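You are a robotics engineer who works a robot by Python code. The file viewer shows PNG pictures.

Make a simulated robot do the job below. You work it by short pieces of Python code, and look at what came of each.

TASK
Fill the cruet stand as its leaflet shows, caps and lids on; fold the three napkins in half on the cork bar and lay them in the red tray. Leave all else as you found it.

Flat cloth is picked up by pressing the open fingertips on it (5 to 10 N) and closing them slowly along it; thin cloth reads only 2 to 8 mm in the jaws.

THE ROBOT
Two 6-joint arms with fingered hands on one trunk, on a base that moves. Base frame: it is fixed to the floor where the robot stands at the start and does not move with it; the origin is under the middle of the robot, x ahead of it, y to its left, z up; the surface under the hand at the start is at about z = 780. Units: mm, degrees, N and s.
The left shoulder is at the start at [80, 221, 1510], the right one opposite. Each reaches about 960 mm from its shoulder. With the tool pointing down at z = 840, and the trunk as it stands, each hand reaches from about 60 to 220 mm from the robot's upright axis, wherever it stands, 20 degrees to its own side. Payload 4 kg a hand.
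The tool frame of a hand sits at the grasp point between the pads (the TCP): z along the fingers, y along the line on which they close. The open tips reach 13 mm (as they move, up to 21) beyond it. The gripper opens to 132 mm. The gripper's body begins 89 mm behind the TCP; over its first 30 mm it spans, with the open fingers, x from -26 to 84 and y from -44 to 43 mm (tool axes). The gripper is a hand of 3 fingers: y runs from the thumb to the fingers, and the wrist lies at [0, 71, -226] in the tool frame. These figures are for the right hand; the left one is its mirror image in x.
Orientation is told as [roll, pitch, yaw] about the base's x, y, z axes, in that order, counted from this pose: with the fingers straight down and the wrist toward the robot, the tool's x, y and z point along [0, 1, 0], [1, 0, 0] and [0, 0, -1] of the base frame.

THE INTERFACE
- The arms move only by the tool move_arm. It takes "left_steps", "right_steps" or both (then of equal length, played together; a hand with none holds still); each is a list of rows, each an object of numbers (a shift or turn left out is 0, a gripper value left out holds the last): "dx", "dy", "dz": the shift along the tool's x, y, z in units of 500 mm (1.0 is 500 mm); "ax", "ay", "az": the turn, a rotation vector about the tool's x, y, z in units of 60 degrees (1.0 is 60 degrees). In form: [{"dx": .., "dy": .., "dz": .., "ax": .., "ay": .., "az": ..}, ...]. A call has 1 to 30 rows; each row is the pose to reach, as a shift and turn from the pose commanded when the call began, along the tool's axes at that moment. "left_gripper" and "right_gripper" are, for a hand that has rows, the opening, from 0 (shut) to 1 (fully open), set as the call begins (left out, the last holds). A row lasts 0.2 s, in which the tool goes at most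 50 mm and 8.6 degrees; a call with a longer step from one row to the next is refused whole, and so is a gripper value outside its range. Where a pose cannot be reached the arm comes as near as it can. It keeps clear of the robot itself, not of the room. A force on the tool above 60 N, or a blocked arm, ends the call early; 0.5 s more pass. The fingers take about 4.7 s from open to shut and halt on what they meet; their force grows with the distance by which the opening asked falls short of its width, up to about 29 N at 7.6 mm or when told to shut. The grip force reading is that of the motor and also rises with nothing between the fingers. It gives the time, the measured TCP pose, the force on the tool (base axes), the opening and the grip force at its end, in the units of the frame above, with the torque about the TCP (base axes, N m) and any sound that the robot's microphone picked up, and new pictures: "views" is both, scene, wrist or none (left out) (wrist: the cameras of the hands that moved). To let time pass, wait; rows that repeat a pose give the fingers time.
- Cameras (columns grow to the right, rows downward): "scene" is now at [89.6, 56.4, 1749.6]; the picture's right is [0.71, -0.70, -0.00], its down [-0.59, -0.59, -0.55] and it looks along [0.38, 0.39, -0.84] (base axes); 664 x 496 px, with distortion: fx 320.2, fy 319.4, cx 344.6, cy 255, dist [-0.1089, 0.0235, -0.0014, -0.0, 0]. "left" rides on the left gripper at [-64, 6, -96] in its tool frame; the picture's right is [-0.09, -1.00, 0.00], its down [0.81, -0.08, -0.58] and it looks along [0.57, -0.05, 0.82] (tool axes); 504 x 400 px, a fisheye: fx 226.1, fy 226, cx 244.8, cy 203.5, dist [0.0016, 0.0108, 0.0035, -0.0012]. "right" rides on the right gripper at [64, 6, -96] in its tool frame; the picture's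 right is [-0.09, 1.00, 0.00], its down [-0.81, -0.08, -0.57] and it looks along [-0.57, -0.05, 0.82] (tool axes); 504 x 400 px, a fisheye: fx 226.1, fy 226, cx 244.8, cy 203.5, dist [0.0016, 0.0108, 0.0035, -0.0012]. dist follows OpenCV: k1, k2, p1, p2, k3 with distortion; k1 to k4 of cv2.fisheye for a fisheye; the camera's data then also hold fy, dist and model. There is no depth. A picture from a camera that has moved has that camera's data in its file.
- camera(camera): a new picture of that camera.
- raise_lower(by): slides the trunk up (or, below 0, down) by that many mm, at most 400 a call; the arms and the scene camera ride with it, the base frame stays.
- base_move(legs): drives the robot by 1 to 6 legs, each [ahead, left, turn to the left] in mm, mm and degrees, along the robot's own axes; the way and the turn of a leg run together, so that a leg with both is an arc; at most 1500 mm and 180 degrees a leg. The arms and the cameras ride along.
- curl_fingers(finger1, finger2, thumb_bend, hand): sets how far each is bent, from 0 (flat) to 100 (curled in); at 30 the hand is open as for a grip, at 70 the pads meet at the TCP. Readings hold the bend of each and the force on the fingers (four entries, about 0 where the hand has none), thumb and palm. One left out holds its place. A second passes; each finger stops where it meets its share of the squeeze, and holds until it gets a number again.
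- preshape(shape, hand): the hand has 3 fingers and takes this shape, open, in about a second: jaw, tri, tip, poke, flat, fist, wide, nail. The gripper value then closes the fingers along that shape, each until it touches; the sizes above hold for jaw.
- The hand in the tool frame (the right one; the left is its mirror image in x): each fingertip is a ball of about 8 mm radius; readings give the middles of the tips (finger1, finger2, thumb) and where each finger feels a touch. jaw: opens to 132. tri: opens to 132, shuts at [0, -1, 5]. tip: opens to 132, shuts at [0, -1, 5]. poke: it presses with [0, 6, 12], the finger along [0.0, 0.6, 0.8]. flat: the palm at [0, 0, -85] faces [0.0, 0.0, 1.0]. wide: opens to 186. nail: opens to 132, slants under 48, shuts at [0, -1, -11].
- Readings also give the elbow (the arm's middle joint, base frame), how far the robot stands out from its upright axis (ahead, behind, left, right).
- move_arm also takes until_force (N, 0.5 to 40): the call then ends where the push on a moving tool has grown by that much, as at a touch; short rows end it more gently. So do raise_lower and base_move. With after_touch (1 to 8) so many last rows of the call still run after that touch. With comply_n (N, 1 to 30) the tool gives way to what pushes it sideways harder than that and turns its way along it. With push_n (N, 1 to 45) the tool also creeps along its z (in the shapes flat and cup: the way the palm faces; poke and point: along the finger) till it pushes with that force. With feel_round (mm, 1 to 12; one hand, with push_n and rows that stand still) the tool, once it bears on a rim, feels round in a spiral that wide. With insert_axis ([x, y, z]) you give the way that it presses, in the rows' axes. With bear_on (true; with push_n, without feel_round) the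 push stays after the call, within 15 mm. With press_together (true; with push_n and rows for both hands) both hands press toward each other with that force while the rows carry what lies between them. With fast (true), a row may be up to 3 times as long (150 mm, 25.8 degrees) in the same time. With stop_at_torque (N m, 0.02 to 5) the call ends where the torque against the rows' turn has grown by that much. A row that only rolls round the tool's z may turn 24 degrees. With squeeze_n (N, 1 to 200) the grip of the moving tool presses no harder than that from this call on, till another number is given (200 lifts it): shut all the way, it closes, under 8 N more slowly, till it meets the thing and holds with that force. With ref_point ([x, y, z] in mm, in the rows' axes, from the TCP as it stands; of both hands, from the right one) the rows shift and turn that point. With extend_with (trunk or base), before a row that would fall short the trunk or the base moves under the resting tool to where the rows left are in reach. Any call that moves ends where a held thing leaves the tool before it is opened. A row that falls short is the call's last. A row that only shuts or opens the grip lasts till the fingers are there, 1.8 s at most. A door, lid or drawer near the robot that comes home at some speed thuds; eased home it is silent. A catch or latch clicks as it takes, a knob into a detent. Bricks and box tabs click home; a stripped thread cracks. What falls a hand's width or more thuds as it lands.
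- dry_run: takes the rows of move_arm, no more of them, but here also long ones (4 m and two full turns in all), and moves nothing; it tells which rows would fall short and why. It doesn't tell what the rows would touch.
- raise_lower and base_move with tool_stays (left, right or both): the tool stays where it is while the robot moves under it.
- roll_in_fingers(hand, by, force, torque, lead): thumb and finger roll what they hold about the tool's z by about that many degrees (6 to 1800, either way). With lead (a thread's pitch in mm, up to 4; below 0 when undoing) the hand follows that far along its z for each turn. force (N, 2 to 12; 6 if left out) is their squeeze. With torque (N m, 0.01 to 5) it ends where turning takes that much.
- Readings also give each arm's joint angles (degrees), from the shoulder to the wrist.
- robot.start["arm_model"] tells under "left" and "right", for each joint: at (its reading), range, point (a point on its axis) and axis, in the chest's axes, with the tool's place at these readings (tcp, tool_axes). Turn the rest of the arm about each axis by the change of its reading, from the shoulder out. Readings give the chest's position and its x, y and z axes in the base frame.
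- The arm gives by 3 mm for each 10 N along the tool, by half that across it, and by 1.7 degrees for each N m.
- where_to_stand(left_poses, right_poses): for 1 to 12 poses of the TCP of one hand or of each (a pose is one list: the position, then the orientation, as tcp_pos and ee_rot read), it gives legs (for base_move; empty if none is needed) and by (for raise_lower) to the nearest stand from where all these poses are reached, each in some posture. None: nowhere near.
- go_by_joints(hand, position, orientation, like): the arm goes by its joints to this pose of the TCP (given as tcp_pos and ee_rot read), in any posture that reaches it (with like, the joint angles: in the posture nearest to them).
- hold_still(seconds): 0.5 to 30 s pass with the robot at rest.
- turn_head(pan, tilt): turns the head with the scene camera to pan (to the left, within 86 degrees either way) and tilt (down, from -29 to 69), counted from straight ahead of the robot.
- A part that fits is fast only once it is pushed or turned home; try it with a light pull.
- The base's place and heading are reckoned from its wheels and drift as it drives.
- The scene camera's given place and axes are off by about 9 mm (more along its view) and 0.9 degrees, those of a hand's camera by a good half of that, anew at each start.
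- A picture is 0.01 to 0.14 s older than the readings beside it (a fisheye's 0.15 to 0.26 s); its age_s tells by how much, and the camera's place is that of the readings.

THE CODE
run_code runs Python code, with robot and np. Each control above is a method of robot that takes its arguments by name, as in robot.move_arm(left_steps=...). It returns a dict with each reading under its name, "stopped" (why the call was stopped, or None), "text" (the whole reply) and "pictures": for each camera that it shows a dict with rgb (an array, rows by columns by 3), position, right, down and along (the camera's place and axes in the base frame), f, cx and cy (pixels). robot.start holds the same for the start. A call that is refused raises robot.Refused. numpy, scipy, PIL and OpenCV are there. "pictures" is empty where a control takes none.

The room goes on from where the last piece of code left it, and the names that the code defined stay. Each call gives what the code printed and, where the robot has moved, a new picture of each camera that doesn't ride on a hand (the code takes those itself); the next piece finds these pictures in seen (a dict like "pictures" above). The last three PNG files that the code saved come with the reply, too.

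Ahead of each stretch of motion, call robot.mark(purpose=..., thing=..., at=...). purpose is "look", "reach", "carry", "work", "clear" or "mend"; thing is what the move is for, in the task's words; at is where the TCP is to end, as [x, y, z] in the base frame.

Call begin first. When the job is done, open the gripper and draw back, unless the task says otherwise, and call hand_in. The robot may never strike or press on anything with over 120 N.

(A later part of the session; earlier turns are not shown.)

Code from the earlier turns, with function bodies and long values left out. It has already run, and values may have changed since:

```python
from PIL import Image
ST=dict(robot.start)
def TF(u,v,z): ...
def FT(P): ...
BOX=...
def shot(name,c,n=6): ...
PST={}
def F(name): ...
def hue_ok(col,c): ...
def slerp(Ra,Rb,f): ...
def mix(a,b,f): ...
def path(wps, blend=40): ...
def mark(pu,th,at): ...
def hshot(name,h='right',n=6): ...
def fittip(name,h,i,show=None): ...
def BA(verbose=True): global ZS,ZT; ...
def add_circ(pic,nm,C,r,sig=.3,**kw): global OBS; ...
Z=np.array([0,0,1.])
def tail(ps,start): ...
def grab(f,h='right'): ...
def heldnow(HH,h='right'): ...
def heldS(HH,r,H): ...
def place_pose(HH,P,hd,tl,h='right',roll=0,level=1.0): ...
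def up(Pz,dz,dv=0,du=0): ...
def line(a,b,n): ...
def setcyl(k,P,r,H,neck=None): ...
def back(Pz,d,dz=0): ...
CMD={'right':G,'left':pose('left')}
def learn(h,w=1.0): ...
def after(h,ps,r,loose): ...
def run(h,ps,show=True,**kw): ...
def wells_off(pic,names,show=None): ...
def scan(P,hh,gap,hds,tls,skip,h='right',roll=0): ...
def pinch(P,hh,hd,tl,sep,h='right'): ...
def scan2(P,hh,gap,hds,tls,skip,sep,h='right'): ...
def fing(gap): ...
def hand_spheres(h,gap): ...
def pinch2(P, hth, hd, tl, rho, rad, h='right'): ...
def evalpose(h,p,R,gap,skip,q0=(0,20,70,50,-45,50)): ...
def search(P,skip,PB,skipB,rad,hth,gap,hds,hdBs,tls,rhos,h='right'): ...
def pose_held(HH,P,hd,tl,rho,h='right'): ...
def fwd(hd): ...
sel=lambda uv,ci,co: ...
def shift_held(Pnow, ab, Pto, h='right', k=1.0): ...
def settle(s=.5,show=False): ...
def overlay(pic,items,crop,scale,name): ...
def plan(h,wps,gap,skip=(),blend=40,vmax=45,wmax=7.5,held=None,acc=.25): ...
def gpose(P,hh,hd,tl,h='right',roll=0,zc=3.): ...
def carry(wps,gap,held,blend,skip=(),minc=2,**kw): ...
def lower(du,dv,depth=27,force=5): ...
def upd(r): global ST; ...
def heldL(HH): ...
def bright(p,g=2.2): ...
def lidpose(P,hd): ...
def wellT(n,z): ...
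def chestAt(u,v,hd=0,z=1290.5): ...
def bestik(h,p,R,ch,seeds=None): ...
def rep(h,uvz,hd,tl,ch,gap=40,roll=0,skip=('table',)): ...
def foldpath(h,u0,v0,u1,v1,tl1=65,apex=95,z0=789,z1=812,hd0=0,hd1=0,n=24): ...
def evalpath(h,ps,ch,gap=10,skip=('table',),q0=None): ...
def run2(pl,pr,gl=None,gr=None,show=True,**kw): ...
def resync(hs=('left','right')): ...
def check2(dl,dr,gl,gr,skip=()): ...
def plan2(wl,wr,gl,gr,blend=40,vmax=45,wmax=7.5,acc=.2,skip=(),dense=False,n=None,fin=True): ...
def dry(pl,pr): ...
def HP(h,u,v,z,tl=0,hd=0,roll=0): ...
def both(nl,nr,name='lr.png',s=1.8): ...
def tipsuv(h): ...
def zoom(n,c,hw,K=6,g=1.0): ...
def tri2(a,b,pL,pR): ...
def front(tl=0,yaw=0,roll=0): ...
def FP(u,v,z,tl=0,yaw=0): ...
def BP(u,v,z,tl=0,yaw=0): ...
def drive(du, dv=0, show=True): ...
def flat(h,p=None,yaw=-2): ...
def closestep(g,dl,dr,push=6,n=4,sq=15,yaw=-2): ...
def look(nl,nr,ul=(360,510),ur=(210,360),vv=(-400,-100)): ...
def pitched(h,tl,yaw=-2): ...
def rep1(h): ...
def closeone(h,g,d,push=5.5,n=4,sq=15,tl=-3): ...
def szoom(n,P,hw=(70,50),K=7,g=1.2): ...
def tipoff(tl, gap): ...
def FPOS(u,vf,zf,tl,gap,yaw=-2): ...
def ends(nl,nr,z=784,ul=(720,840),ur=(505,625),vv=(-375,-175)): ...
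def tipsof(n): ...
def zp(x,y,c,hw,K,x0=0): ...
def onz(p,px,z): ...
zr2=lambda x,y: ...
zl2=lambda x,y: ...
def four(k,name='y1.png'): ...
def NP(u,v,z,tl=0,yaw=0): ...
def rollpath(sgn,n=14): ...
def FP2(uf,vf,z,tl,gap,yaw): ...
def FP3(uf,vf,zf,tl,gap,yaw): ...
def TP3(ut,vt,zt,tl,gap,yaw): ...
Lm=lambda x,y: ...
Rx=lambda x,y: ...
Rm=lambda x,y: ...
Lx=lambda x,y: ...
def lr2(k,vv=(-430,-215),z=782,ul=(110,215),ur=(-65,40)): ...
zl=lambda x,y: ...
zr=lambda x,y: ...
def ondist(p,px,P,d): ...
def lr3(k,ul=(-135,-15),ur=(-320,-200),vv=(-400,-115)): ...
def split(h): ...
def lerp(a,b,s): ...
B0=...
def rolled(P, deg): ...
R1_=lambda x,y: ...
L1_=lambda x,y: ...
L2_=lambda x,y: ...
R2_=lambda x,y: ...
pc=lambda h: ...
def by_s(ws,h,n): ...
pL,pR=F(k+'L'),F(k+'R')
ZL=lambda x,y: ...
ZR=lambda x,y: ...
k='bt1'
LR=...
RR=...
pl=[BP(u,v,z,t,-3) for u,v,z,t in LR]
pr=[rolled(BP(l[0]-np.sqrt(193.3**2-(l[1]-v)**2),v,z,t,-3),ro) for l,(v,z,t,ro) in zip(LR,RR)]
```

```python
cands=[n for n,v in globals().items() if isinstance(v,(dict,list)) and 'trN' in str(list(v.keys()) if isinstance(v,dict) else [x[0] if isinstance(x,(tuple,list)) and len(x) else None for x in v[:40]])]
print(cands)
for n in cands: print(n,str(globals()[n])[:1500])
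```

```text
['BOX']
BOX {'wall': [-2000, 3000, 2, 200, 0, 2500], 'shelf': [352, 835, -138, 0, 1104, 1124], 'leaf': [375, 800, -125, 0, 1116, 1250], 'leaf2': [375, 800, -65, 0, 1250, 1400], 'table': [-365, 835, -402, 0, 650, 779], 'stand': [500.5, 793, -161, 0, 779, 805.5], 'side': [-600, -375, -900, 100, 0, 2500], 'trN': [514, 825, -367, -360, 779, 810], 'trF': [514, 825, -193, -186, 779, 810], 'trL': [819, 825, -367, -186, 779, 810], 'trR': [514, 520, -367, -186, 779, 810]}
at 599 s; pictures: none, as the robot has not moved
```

```python
BOX['trN']=[503,660,-362,-353,779,810]; BOX['trN2']=[660,814,-357,-347,779,810]
BOX['trF']=[503,814,-191,-177,779,810]; BOX['trL']=[806,815,-357,-177,779,810]; BOX['trR']=[502,511,-362,-184,779,810]
BOX['stand']=[494,788,-156,0,779,805.5]; BOX['shak']=[560,760,-142,0,779,855]
check2([CMD['left']]+pl,[CMD['right']]+pr,7,3)
REL=[(-305,825,29),(-307,826,27),(-312,828,25),(-318,832,24),(-324,839,23),(-327,850,22),(-325,864,20)]
check2([pl[-1]]+[BP(756,v,z,t,-3) for v,z,t in REL],[pr[-1]]+[BP(562.8,v-7,z-1,t,-3) for v,z,t in REL],22,22)
```

```text
left 23 rows; ik err 0.0 clear [('trN2', 8), ('table', 28), ('trL', 29), ('trF', 64)] q end [-58.0, 7.0, 97.0, -66.0, -62.0, -114.0] min|j6| 62.0 margin 31 max dq 3.0
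right 23 rows; ik err 0.0 clear [('trN', 8), ('table', 28), ('trR', 32), ('trF', 56)] q end [26.0, -21.0, 124.0, 41.0, -36.0, 136.0] min|j6| 36.0 margin 6 max dq 5.3
 arm gap 65.9
left 11 rows; ik err 0.0 clear [('trN2', 4), ('table', 24), ('trL', 28), ('trN', 78)] q end [-56.0, 12.0, 105.0, -46.0, -77.0, -132.0] min|j6| 62.0 margin 38 max dq 3.0
right 11 rows; ik err 0.0 clear [('trN', 3), ('table', 22), ('trR', 32), ('trN2', 74)] q end [25.0, -13.0, 133.0, 22.0, -63.0, 157.0] min|j6| 36.0 margin 14 max dq 3.9
 arm gap 81.8
at 599 s; pictures: none, as the robot has not moved
```

```python
mark('carry','blue napkin',pl[-1][0])
r=run2(pl+[pl[-1]],pr+[pr[-1]],show=False); print(r['stopped']); rep1('left'); rep1('right')
k='bt2'; hshot(k+'L','left'); hshot(k+'R','right'); both(k+'L',k+'R')
ends(k+'L',k+'R',z=795,ul=(690,825),ur=(495,630),vv=(-370,-165))
shot(k+'S','scene',6); Image.fromarray(szoom(k+'S',TF(660,-260,800),(80,60),8,1.5)).save('s.png')
```

```text
None
   left [ 756.3 -298.5  826.3] [-1.000e-01  3.610e+01  1.672e+02] F [1.7, -3.5, -1.1] M [0.37, -0.01, 0.35] gap 5.2 grip 7.2 [[-303.0, 817.0], [-303.0, 818.0], [-293.0, 828.0]]
   right [ 563.  -305.8  825.4] [  2.6  36.1 168.7] F [0.1, -1.2, -0.4] M [0.09, -0.06, 0.14] gap 2.2 grip 7.2 [[-310.0, 818.0], [-309.0, 818.0], [-300.0, 827.0]]
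at 603 s; pictures: scene, lr.png, o1.png, s.png
```

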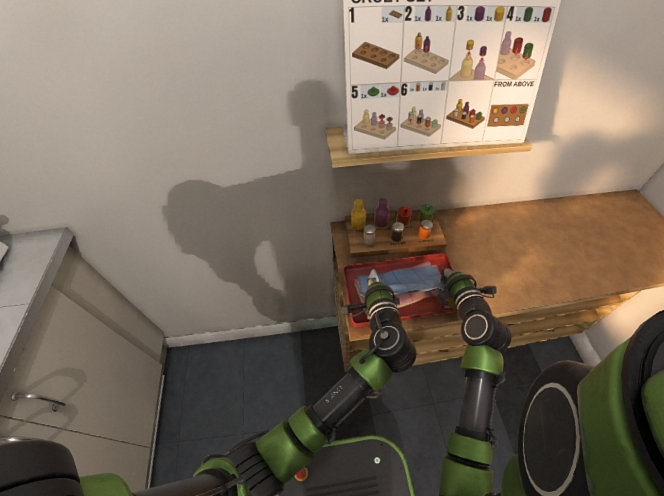

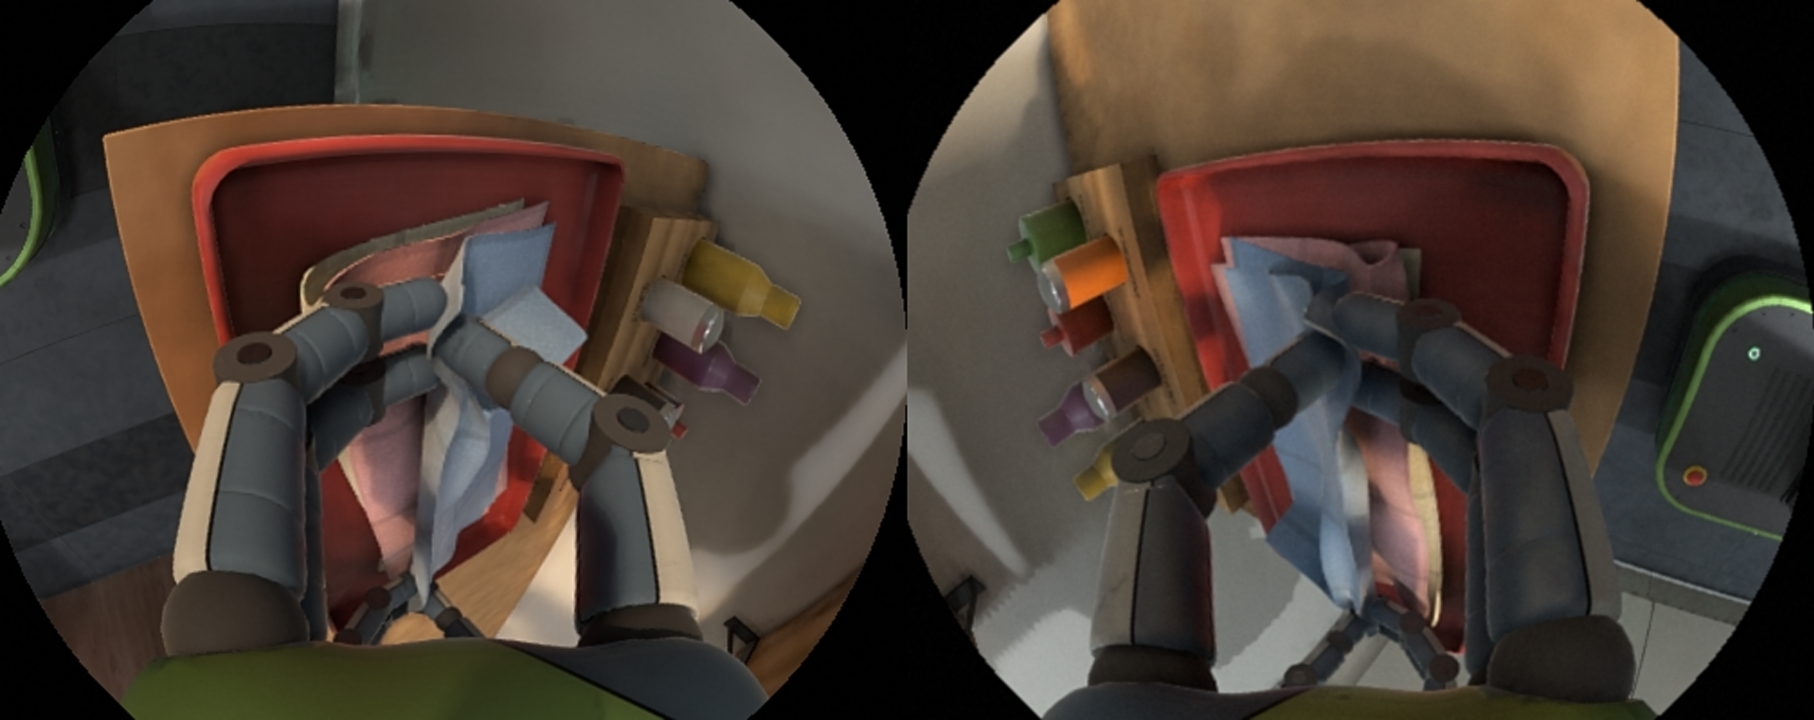

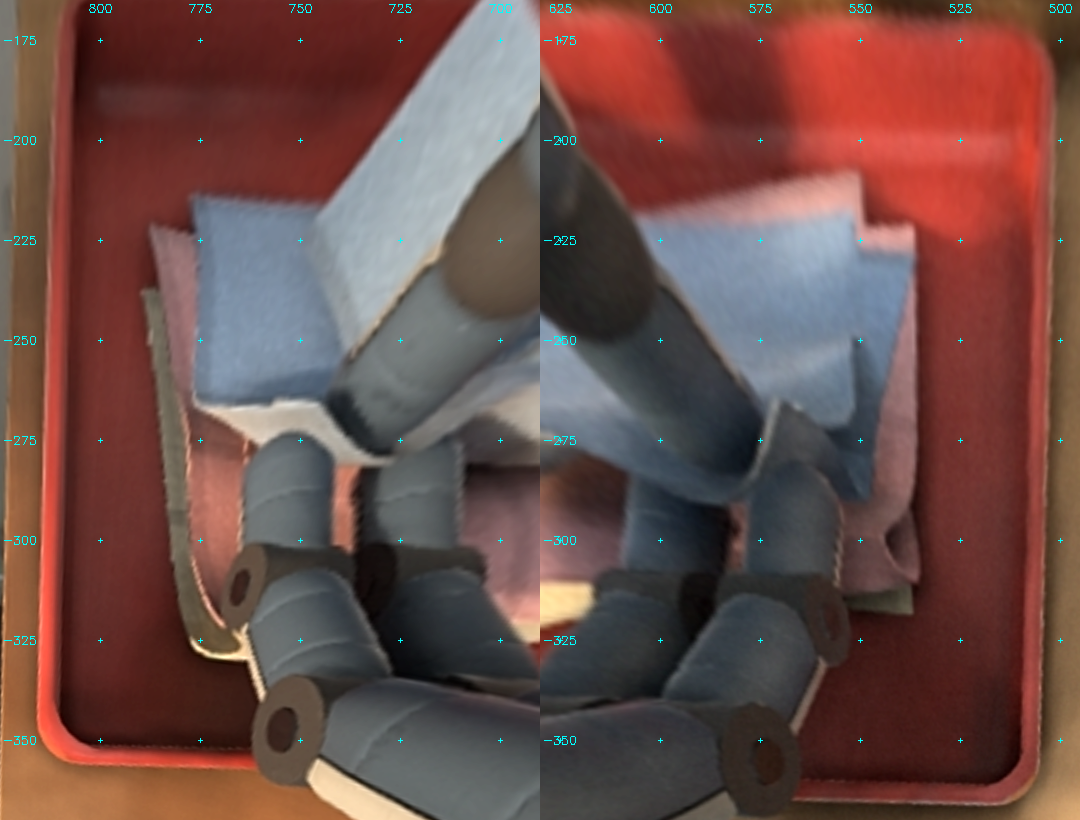

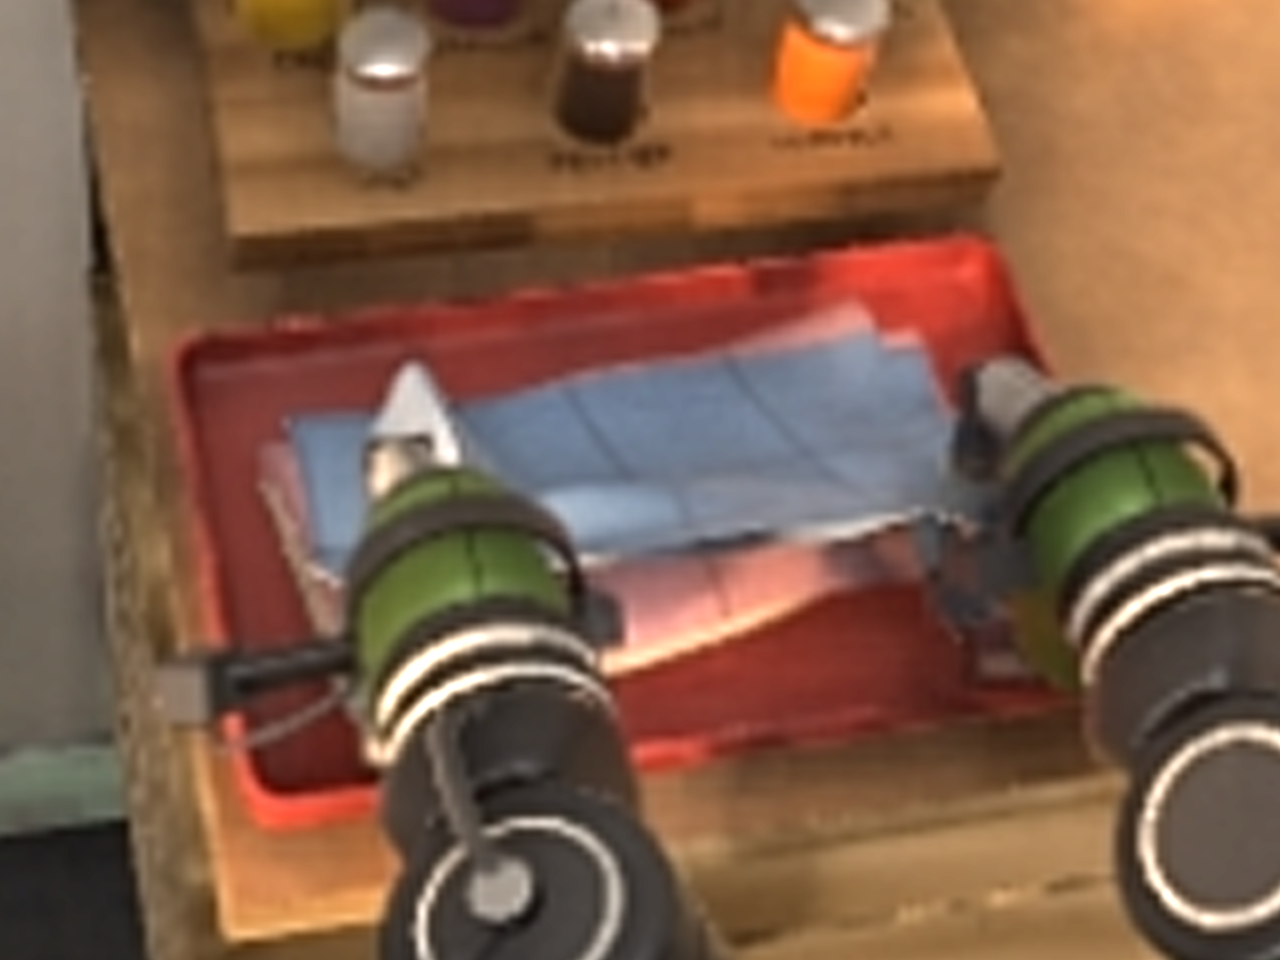

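```python
mark('clear','blue napkin',TF(756,-320,872))
pl=[BP(756,-302,826,32,-3),BP(756,-305,826,29,-3)]; pr=[BP(563,-309,825,32,-3),BP(563,-312,825,29,-3)]
r=run2(pl,pr,show=False); print(r['stopped'])
REL=[(-306,827,27),(-309,828,26),(-313,830,25),(-318,834,24),(-323,841,23),(-326,851,21),(-324,863,19),(-321,871,17)]
pl=[BP(756,v,z,t,-3) for v,z,t in REL]; pr=[BP(563,v-7,z-.5,t,-3) for v,z,t in REL]
check2([CMD['left']]+pl,[CMD['right']]+pr,22,22)
if not r['stopped']:
    r=run2(pl,pr,gl=22,gr=22,show=False); print(r['stopped']); rep1('left'); rep1('right')
k='bt3'; hshot(k+'L','left'); hshot(k+'R','right'); both(k+'L',k+'R')
ends(k+'L',k+'R',z=795,ul=(690,825),ur=(495,630),vv=(-370,-165))
shot(k+'S','scene',6); Image.fromarray(szoom(k+'S',TF(660,-260,800),(80,60),8,1.5)).save('s.png')
```

```text
None
left 8 rows; ik err 0.0 clear [('trN2', 5), ('table', 25), ('trL', 29), ('trN', 78)] q end [-54.0, 14.0, 105.0, -43.0, -79.0, -135.0] min|j6| 66.0 margin 36 max dq 3.0
right 8 rows; ik err 0.0 clear [('trN', 3), ('table', 24), ('trR', 33), ('trN2', 75)] q end [24.0, -10.0, 132.0, 20.0, -69.0, 160.0] min|j6| 45.0 margin 12 max dq 4.2
 arm gap 82.4
None
   left [ 756.  -321.6  871.1] [  0.   16.9 167.3] F [1.1, -1.3, -1.8] M [0.21, -0.03, 0.08] gap 21.7 grip 0.0 [[-337.0, 861.0], [-339.0, 860.0], [-301.0, 874.0]]
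   right [ 562.9 -328.9  870.5] [  0.2  17.  167.4] F [-0.1, -0.8, -0.5] M [0.07, -0.07, 0.03] gap 20.6 grip 0.0 [[-346.0, 860.0], [-345.0, 860.0], [-308.0, 871.0]]
at 606 s; pictures: scene, lr.png, o1.png, s.png
```

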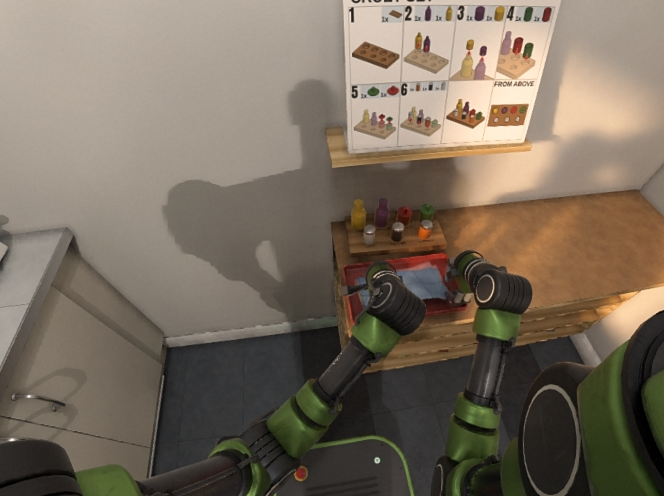

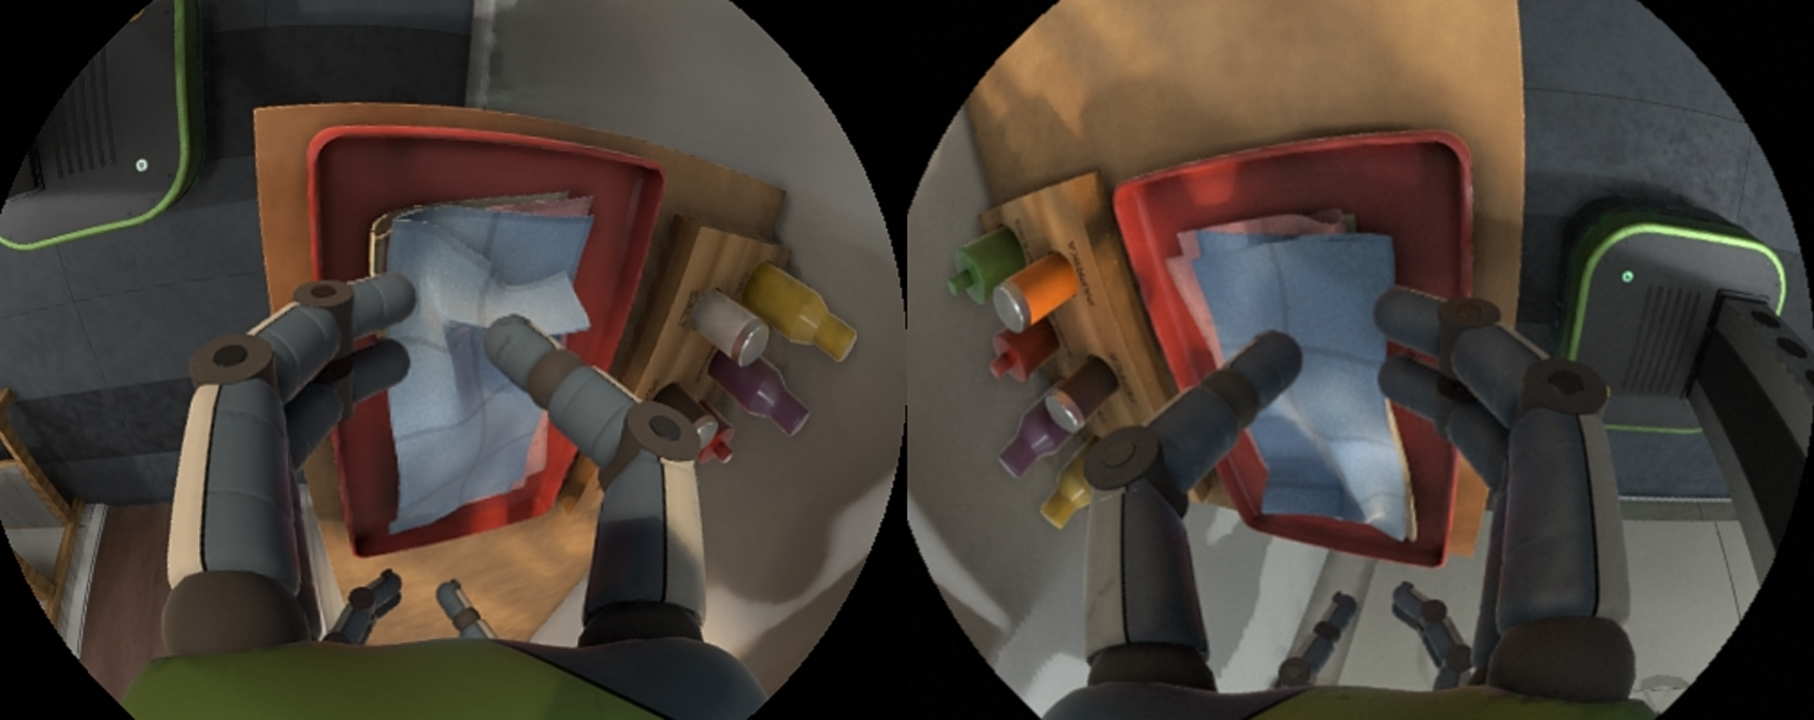

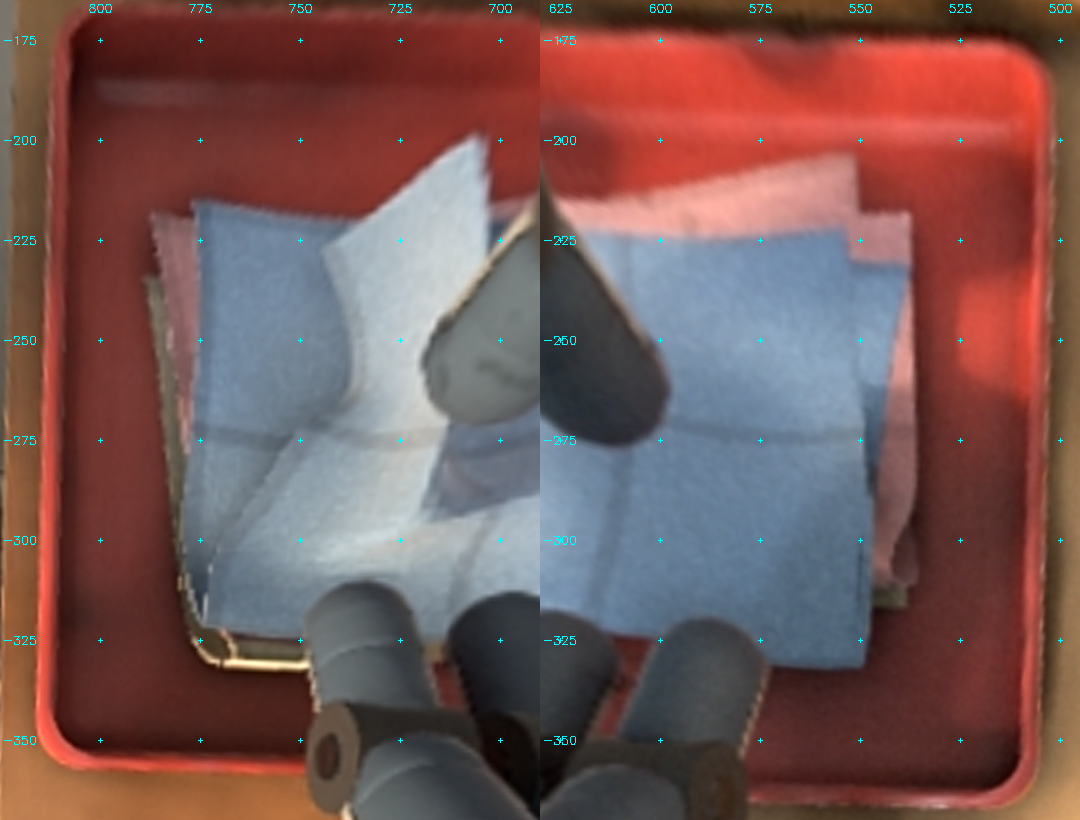

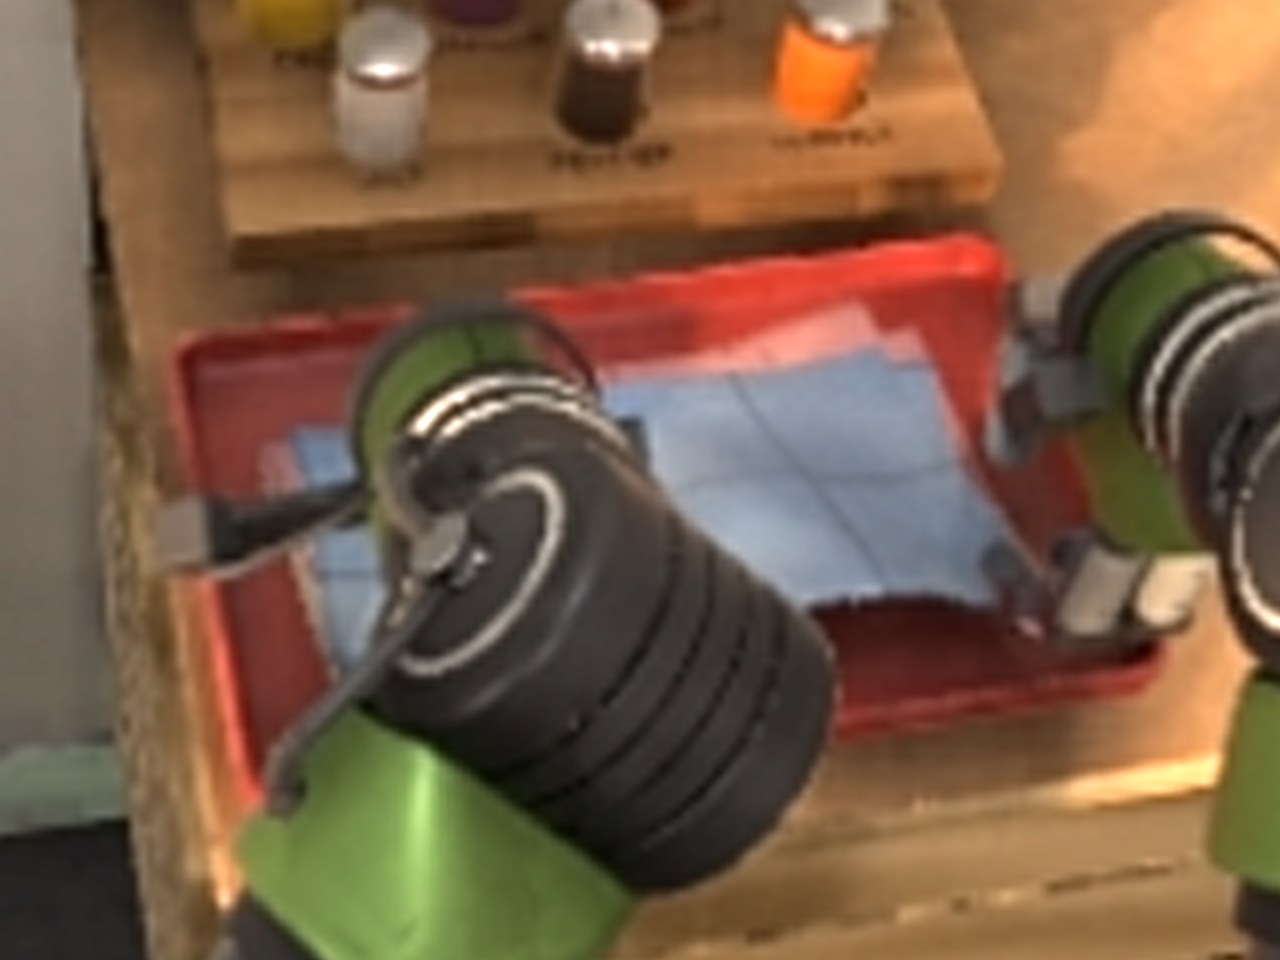

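```python
k='bt3'; hshot(k+'L','left',12); hshot(k+'R','right',12)
a=zoom(k+'L',(270,175),(66,66),7,1.8); b=zoom(k+'R',(238,270),(48,48),9.625,1.7)
Image.fromarray(np.hstack([a[:920],b[:920]])).save('y1.png')
```

```text
at 606 s; pictures: y1.png
```

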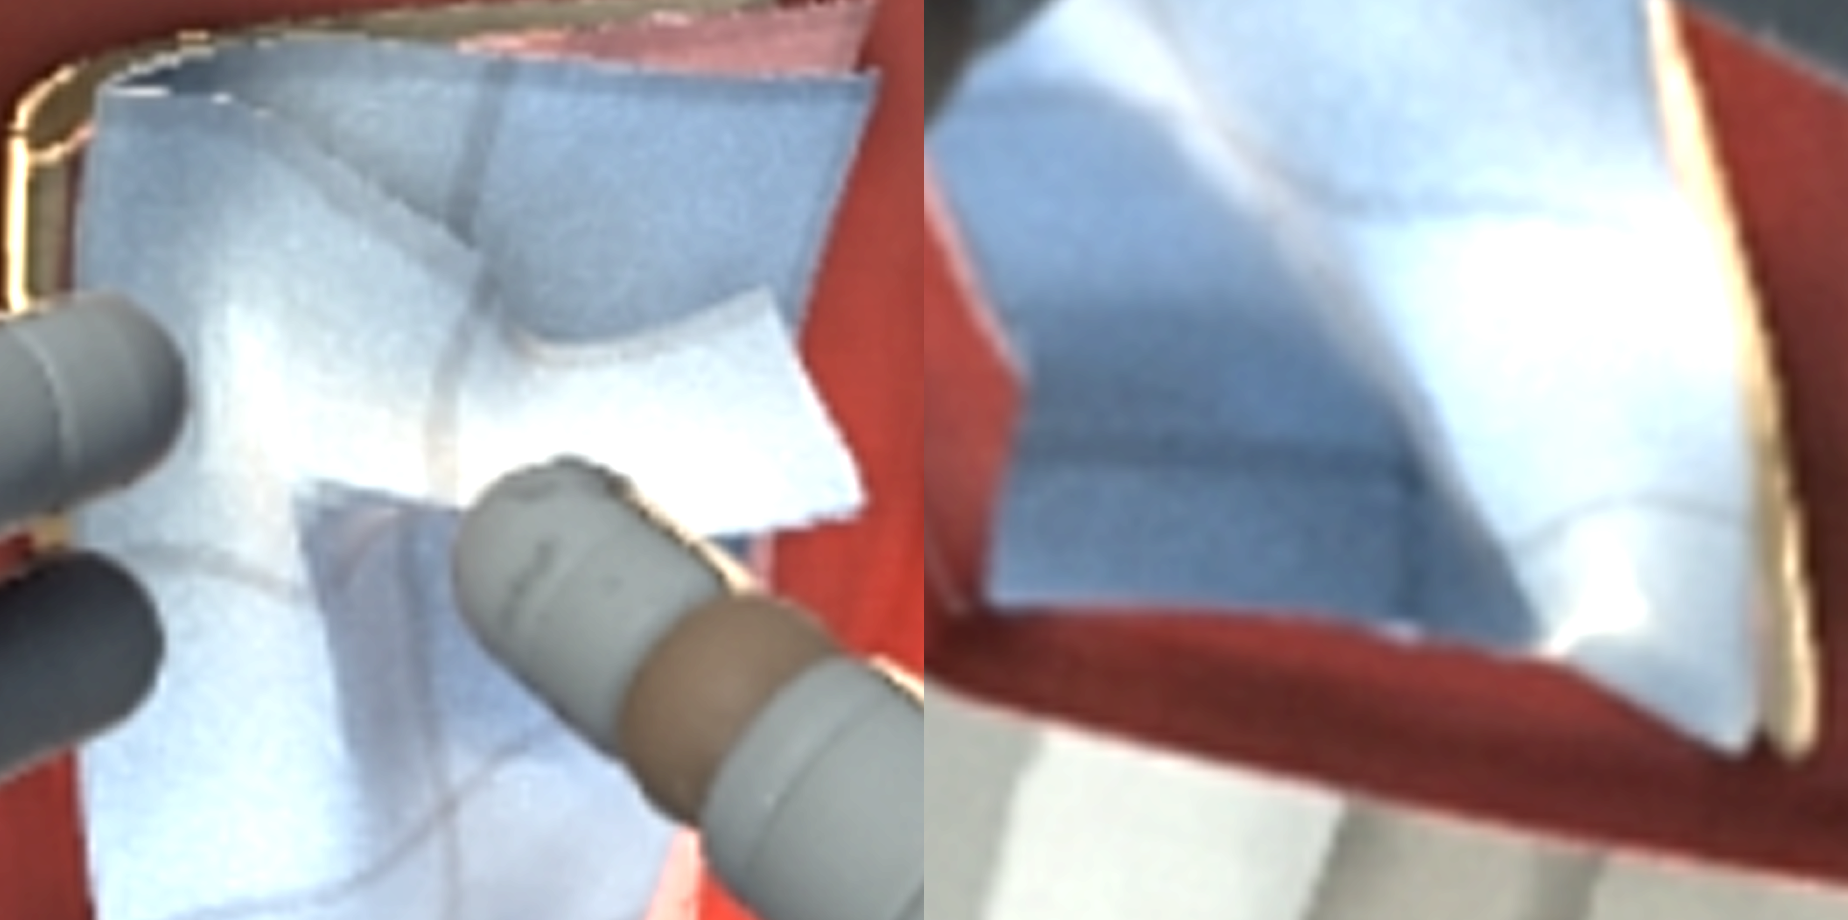

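```python
pL,pR=F(k+'L'),F(k+'R')
ZL=lambda x,y: zp(x,y,(270,175),(66,66),7); ZR=lambda x,y: zp(x,y,(238,270),(48,48),9.625,924)
for nm,a,b in [('tip',(866,503),(985,602)),('ridge row60',(445,503),(1410,628)),('apex',(300,485),(1548,652)),('col3 row80',(300,588),(1512,552)),('fold L',(104,88),(1740,752)),('fold col3',(72,548),(1756,520)),('mid row60',(447,810),(1290,190))]:
    print(nm,tri2(ZL(*a),ZR(*b),pL,pR))
for nm,a in [('top corner',(768,287)),('edge r40',(540,350)),('edge r60',(485,265)),('bot corner',(878,70)),('bot r60',(505,58))]:
    print(nm,[FT(onz(pL,np.array([ZL(*a)]),z)[0]).round(0).tolist() for z in(790,795,800)])
```

```text
tip (array([ 728.8, -229.5,  827.8]), 0.8)
ridge row60 (array([ 729.5, -286.1,  818.7]), 1.4)
apex (array([ 732.8, -303.6,  816.8]), 1.3)
col3 row80 (array([ 715.9, -300.8,  813.4]), 0.5)
fold L (array([ 776.5, -323.5,  802.2]), 1.3)
fold col3 (array([ 718.5, -327.9,  802.1]), 1.4)
mid row60 (array([ 666.8, -274.9,  804.1]), 3.7)
Traceback (most recent call last):
  File "code301", line 6, in <module>
    print(nm,[FT(onz(pL,np.array([ZL(*a)]),z)[0]).round(0).tolist() for z in(790,795,800)])
                 ~~~^^^^^^^^^^^^^^^^^^^^^^^^^
  File "code186", line 4, in onz
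    d=ray(p,np.array([px],float))[0]; t=(z-p['position'][2])/d[2]; return FT(p['position']+t*d)
      ~~~^^^^^^^^^^^^^^^^^^^^^^^^
  File "code2", line 26, in ray
    x=(uv[:,0]-p['cx'])/p['f'];y=(uv[:,1]-p['cy'])/p['fy'];td=np.hypot(x,y);th=td.copy()
                                  ~~^^^^^
IndexError: index 1 is out of bounds for axis 1 with size 1
at 606 s; pictures: none, as the robot has not moved
```

```python
for nm,a in [('top corner',(768,287)),('edge r40',(540,350)),('edge r60',(485,265)),('bot corner',(878,70)),('bot r60',(505,58))]:
    print(nm,[onz(pL,ZL(*a),z).round(0).tolist() for z in(790,795,800,805)])
```

```text
top corner [[742.0, -223.0, 790.0], [744.0, -227.0, 795.0], [747.0, -231.0, 800.0], [749.0, -234.0, 805.0]]
edge r40 [[734.0, -259.0, 790.0], [737.0, -262.0, 795.0], [739.0, -265.0, 800.0], [742.0, -267.0, 805.0]]
edge r60 [[747.0, -269.0, 790.0], [749.0, -272.0, 795.0], [751.0, -274.0, 800.0], [754.0, -276.0, 805.0]]
bot corner [[776.0, -211.0, 790.0], [777.0, -215.0, 795.0], [778.0, -219.0, 800.0], [780.0, -223.0, 805.0]]
bot r60 [[776.0, -270.0, 790.0], [777.0, -272.0, 795.0], [778.0, -274.0, 800.0], [780.0, -277.0, 805.0]]
at 606 s; pictures: none, as the robot has not moved
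```

```python
G=40
ST1=[(752,-262,858,6),(745,-250,838,-4),(741,-248,828,-6)]
STK=[(735,-248,823,-6),(728,-248,819,-6),(722,-248,815,-6),(718,-248,811.5,-5),(722,-248,808.5,-4),(730,-247,806,-3),(740,-246,804,-2),(750,-245,802.5,-1.5),(759,-245,802,-1),(766,-245,802,-1)]
wl=[TP3(u,v,z,t,G,-2) for u,v,z,t in ST1]
wr=[BP(566,-312,850,10,-1),BP(569,-290,822,4,0),BP(569,-286,810,3,0)]
pl,pr=plan2(wl,wr,G,22,blend=15,vmax=16,wmax=6)
stroke=[TP3(u,v,z,t,G,-2) for u,v,z,t in STK]
check2([wl[-1]]+stroke,[BP(569,-286,803,3,0)]*(len(stroke)+1),G,22)
for p_ in stroke: print(FT(p_[0]))
```

```text
left 11 rows; ik err 0.0 clear [('trN2', 39), ('table', 40), ('trF', 47), ('trL', 48)] q end [-44.0, 29.0, 83.0, -22.0, -85.0, -140.0] min|j6| 79.0 margin 29 max dq 3.0
right 11 rows; ik err 0.0 clear [('table', 17), ('trN', 26), ('trR', 38), ('trF', 55)] q end [18.0, 1.0, 115.0, 13.0, -75.0, 162.0] min|j6| 69.0 margin 10 max dq 1.8
 arm gap 65.3
 rows 8
left 10 rows; ik err 0.0 clear [('table', 14), ('trL', 18), ('trN2', 27), ('trF', 34)] q end [-43.0, 23.0, 86.0, -26.0, -79.0, -139.0] min|j6| 79.0 margin 30 max dq 1.9
right 10 rows; ik err 0.0 clear [('table', 10), ('trN', 23), ('trR', 37), ('trF', 51)] q end [18.0, 0.0, 114.0, 13.0, -74.0, 162.0] min|j6| 74.0 margin 10 max dq 0.0
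 arm gap 43.4
[ 736.  -275.4  829.9]
[ 729.  -275.4  825.9]
[ 723.  -275.4  821.9]
[ 719.  -275.5  817.9]
[ 723.  -275.6  814.4]
[ 731.  -274.7  811.5]
[ 741.  -273.8  809. ]
[ 751.  -272.9  807.2]
[ 760.  -272.9  806.5]
[ 767.  -272.9  806.5]
at 606 s; pictures: none, as the robot has not moved
```

```python
mark('mend','blue napkin',wl[-1][0])
r=run2(pl,pr,gl=G,gr=22,show=False,squeeze_n=20); print(r['stopped']); rep1('left'); rep1('right')
for h in('left','right'): B0[h]=(np.array(ST[h+'_wrist_force']),np.array(ST[h+'_moment']))
if not r['stopped']:
    r=run('right',[CMD['right']]*6,push_n=2.5,show=False); print(r['stopped']); rep1('right'); split('right')
k='bt4'; hshot(k+'L','left'); hshot(k+'R','right'); both(k+'L',k+'R')
a=zoom(k+'L',(280,190),(90,80),5,1.8); b=szoom(k+'R',TF(735,-265,810),(45,40),10,1.7)
Image.fromarray(np.hstack([a,b])).save('y1.png')
```

```text
None
   left [ 742.1 -275.6  835.3] [  0.   -5.9 168.4] F [0.6, -0.2, -1.2] M [0.07, 0.07, 0.01] gap 39.5 grip 0.0 [[-304.0, 832.0], [-304.0, 833.0], [-248.0, 828.0]]
   right [ 569.6 -286.   809.7] [-1.000e-01  3.100e+00  1.705e+02] F [-0.5, -1.2, 1.6] M [0.17, -0.04, 0.05] gap 20.6 grip 0.0 [[-304.0, 803.0], [-305.0, 803.0], [-266.0, 805.0]]
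None
   right [ 569.8 -286.   808.9] [-1.000e-01  3.100e+00  1.705e+02] F [-0.8, -1.3, 1.7] M [0.15, -0.07, 0.05] gap 20.6 grip 0.0 [[-304.0, 803.0], [-305.0, 803.0], [-266.0, 804.0]]
right Fz 0.1 load centre v 368.8 half span 23.3
at 609 s; pictures: scene, lr.png, y1.png
```

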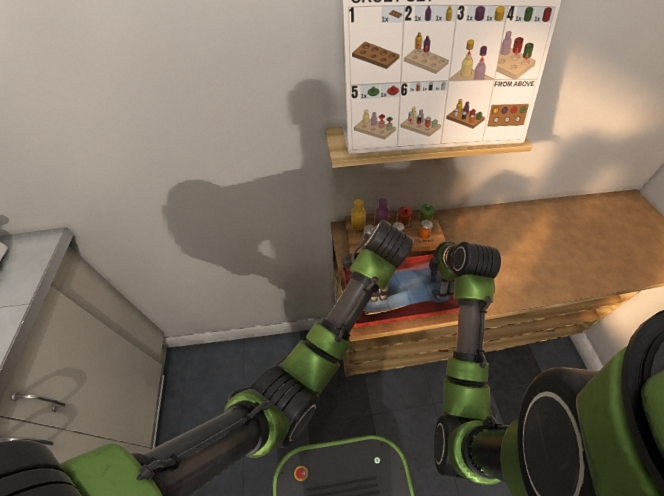

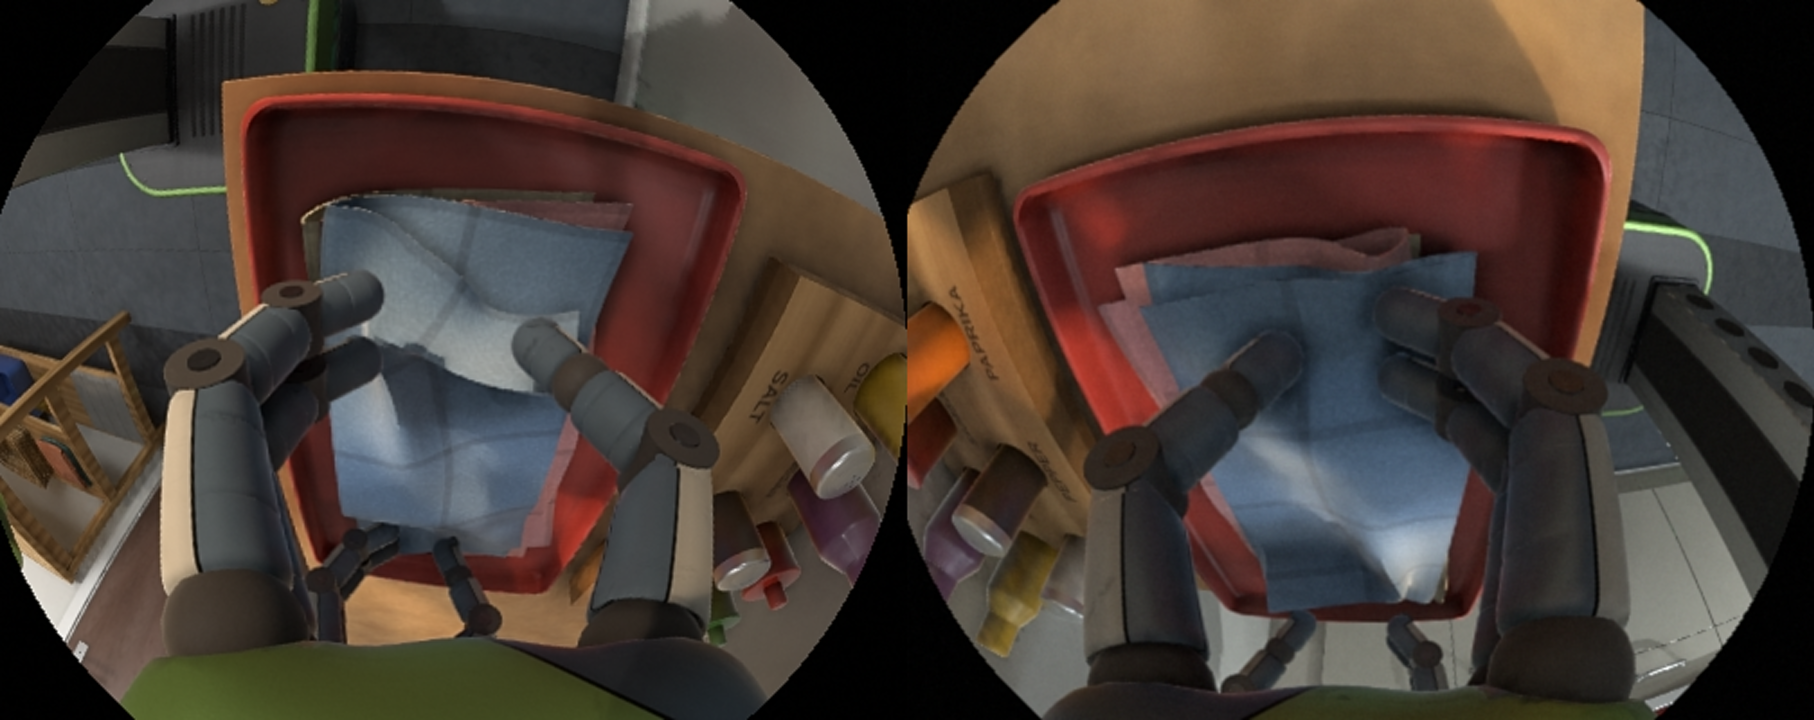

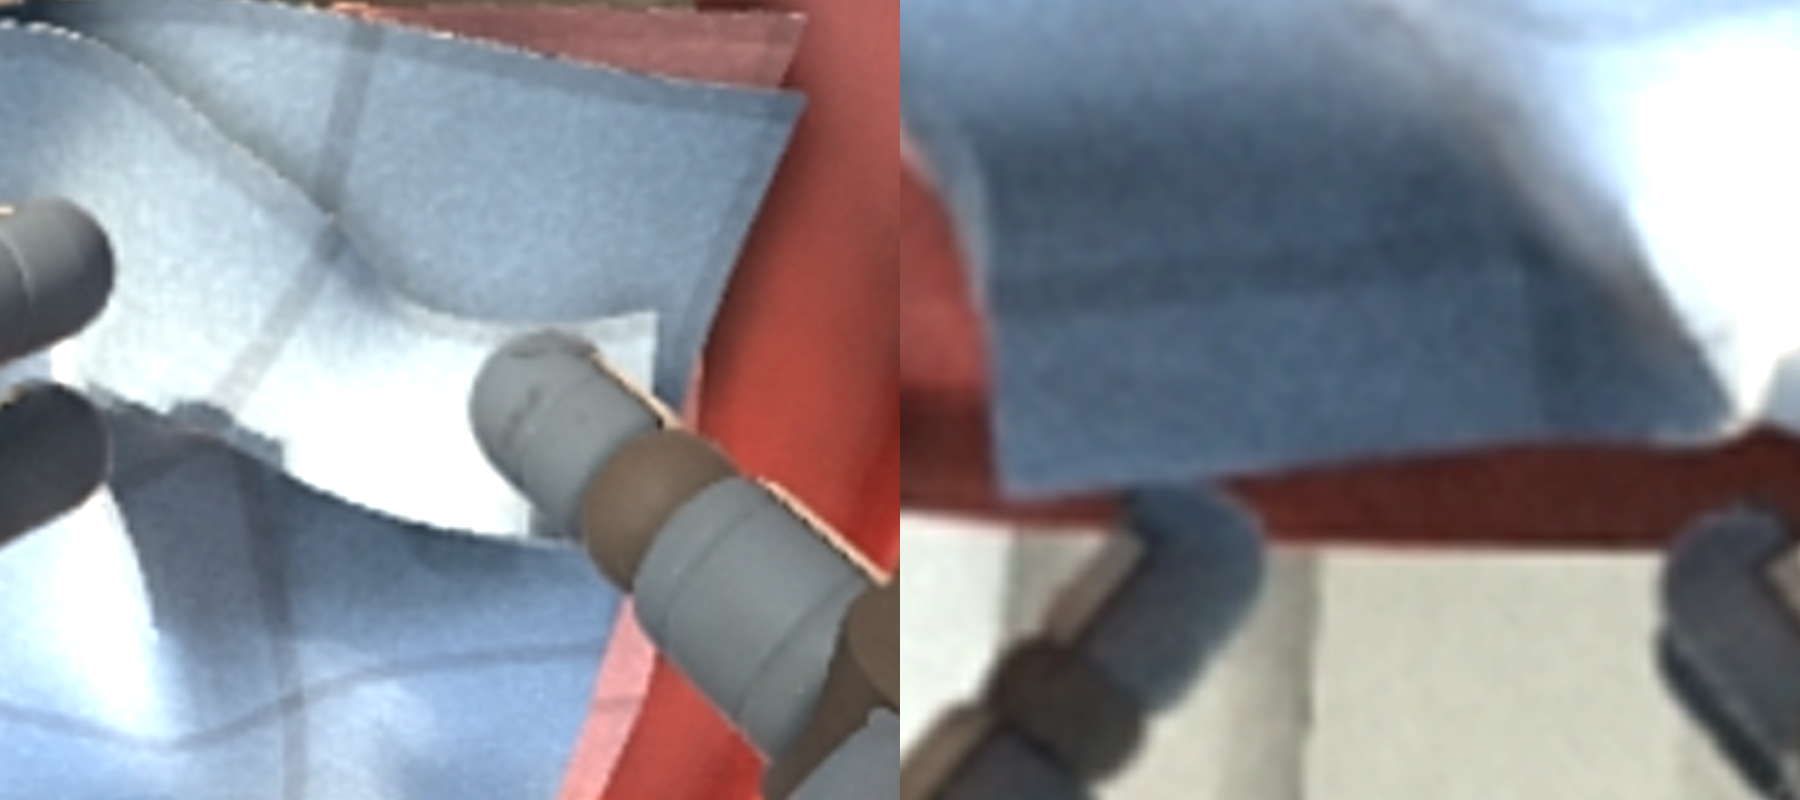

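```python
r=run('right',[CMD['right']]*6,push_n=5,show=False); print(r['stopped']); rep1('right'); split('right')
S1=[(741,-248,821,-6),(735,-248,819,-6),(728,-248,816.5,-6),(723,-248,813.5,-6),(721,-248,811,-5)]
r=run('left',[TP3(u,v,z,t,G,-2) for u,v,z,t in S1],show=False); print(r['stopped']); rep1('left')
k='bt5'; hshot(k+'L','left'); hshot(k+'R','right')
a=zoom(k+'L',(270,170),(100,90),4.44,1.8); b=szoom(k+'R',TF(730,-265,805),(50,45),8.9,1.7)
Image.fromarray(np.hstack([a[:795],b[:795]])).save('y1.png')
```

```text
None
   right [ 569.  -285.4  806.2] [-1.000e-01  3.100e+00  1.705e+02] F [-0.5, -0.7, 3.3] M [0.03, 0.08, 0.04] gap 20.7 grip 0.1 [[-304.0, 800.0], [-304.0, 800.0], [-265.0, 802.0]]
right Fz 1.7 load centre v -54.7 half span 23.35
None
   left [ 721.7 -275.2  817.3] [  0.   -5.  168.4] F [0.9, -0.3, -0.4] M [0.07, 0.12, 0.01] gap 39.5 grip 0.1 [[-303.0, 814.0], [-304.0, 815.0], [-247.0, 811.0]]
at 612 s; pictures: scene, y1.png
```

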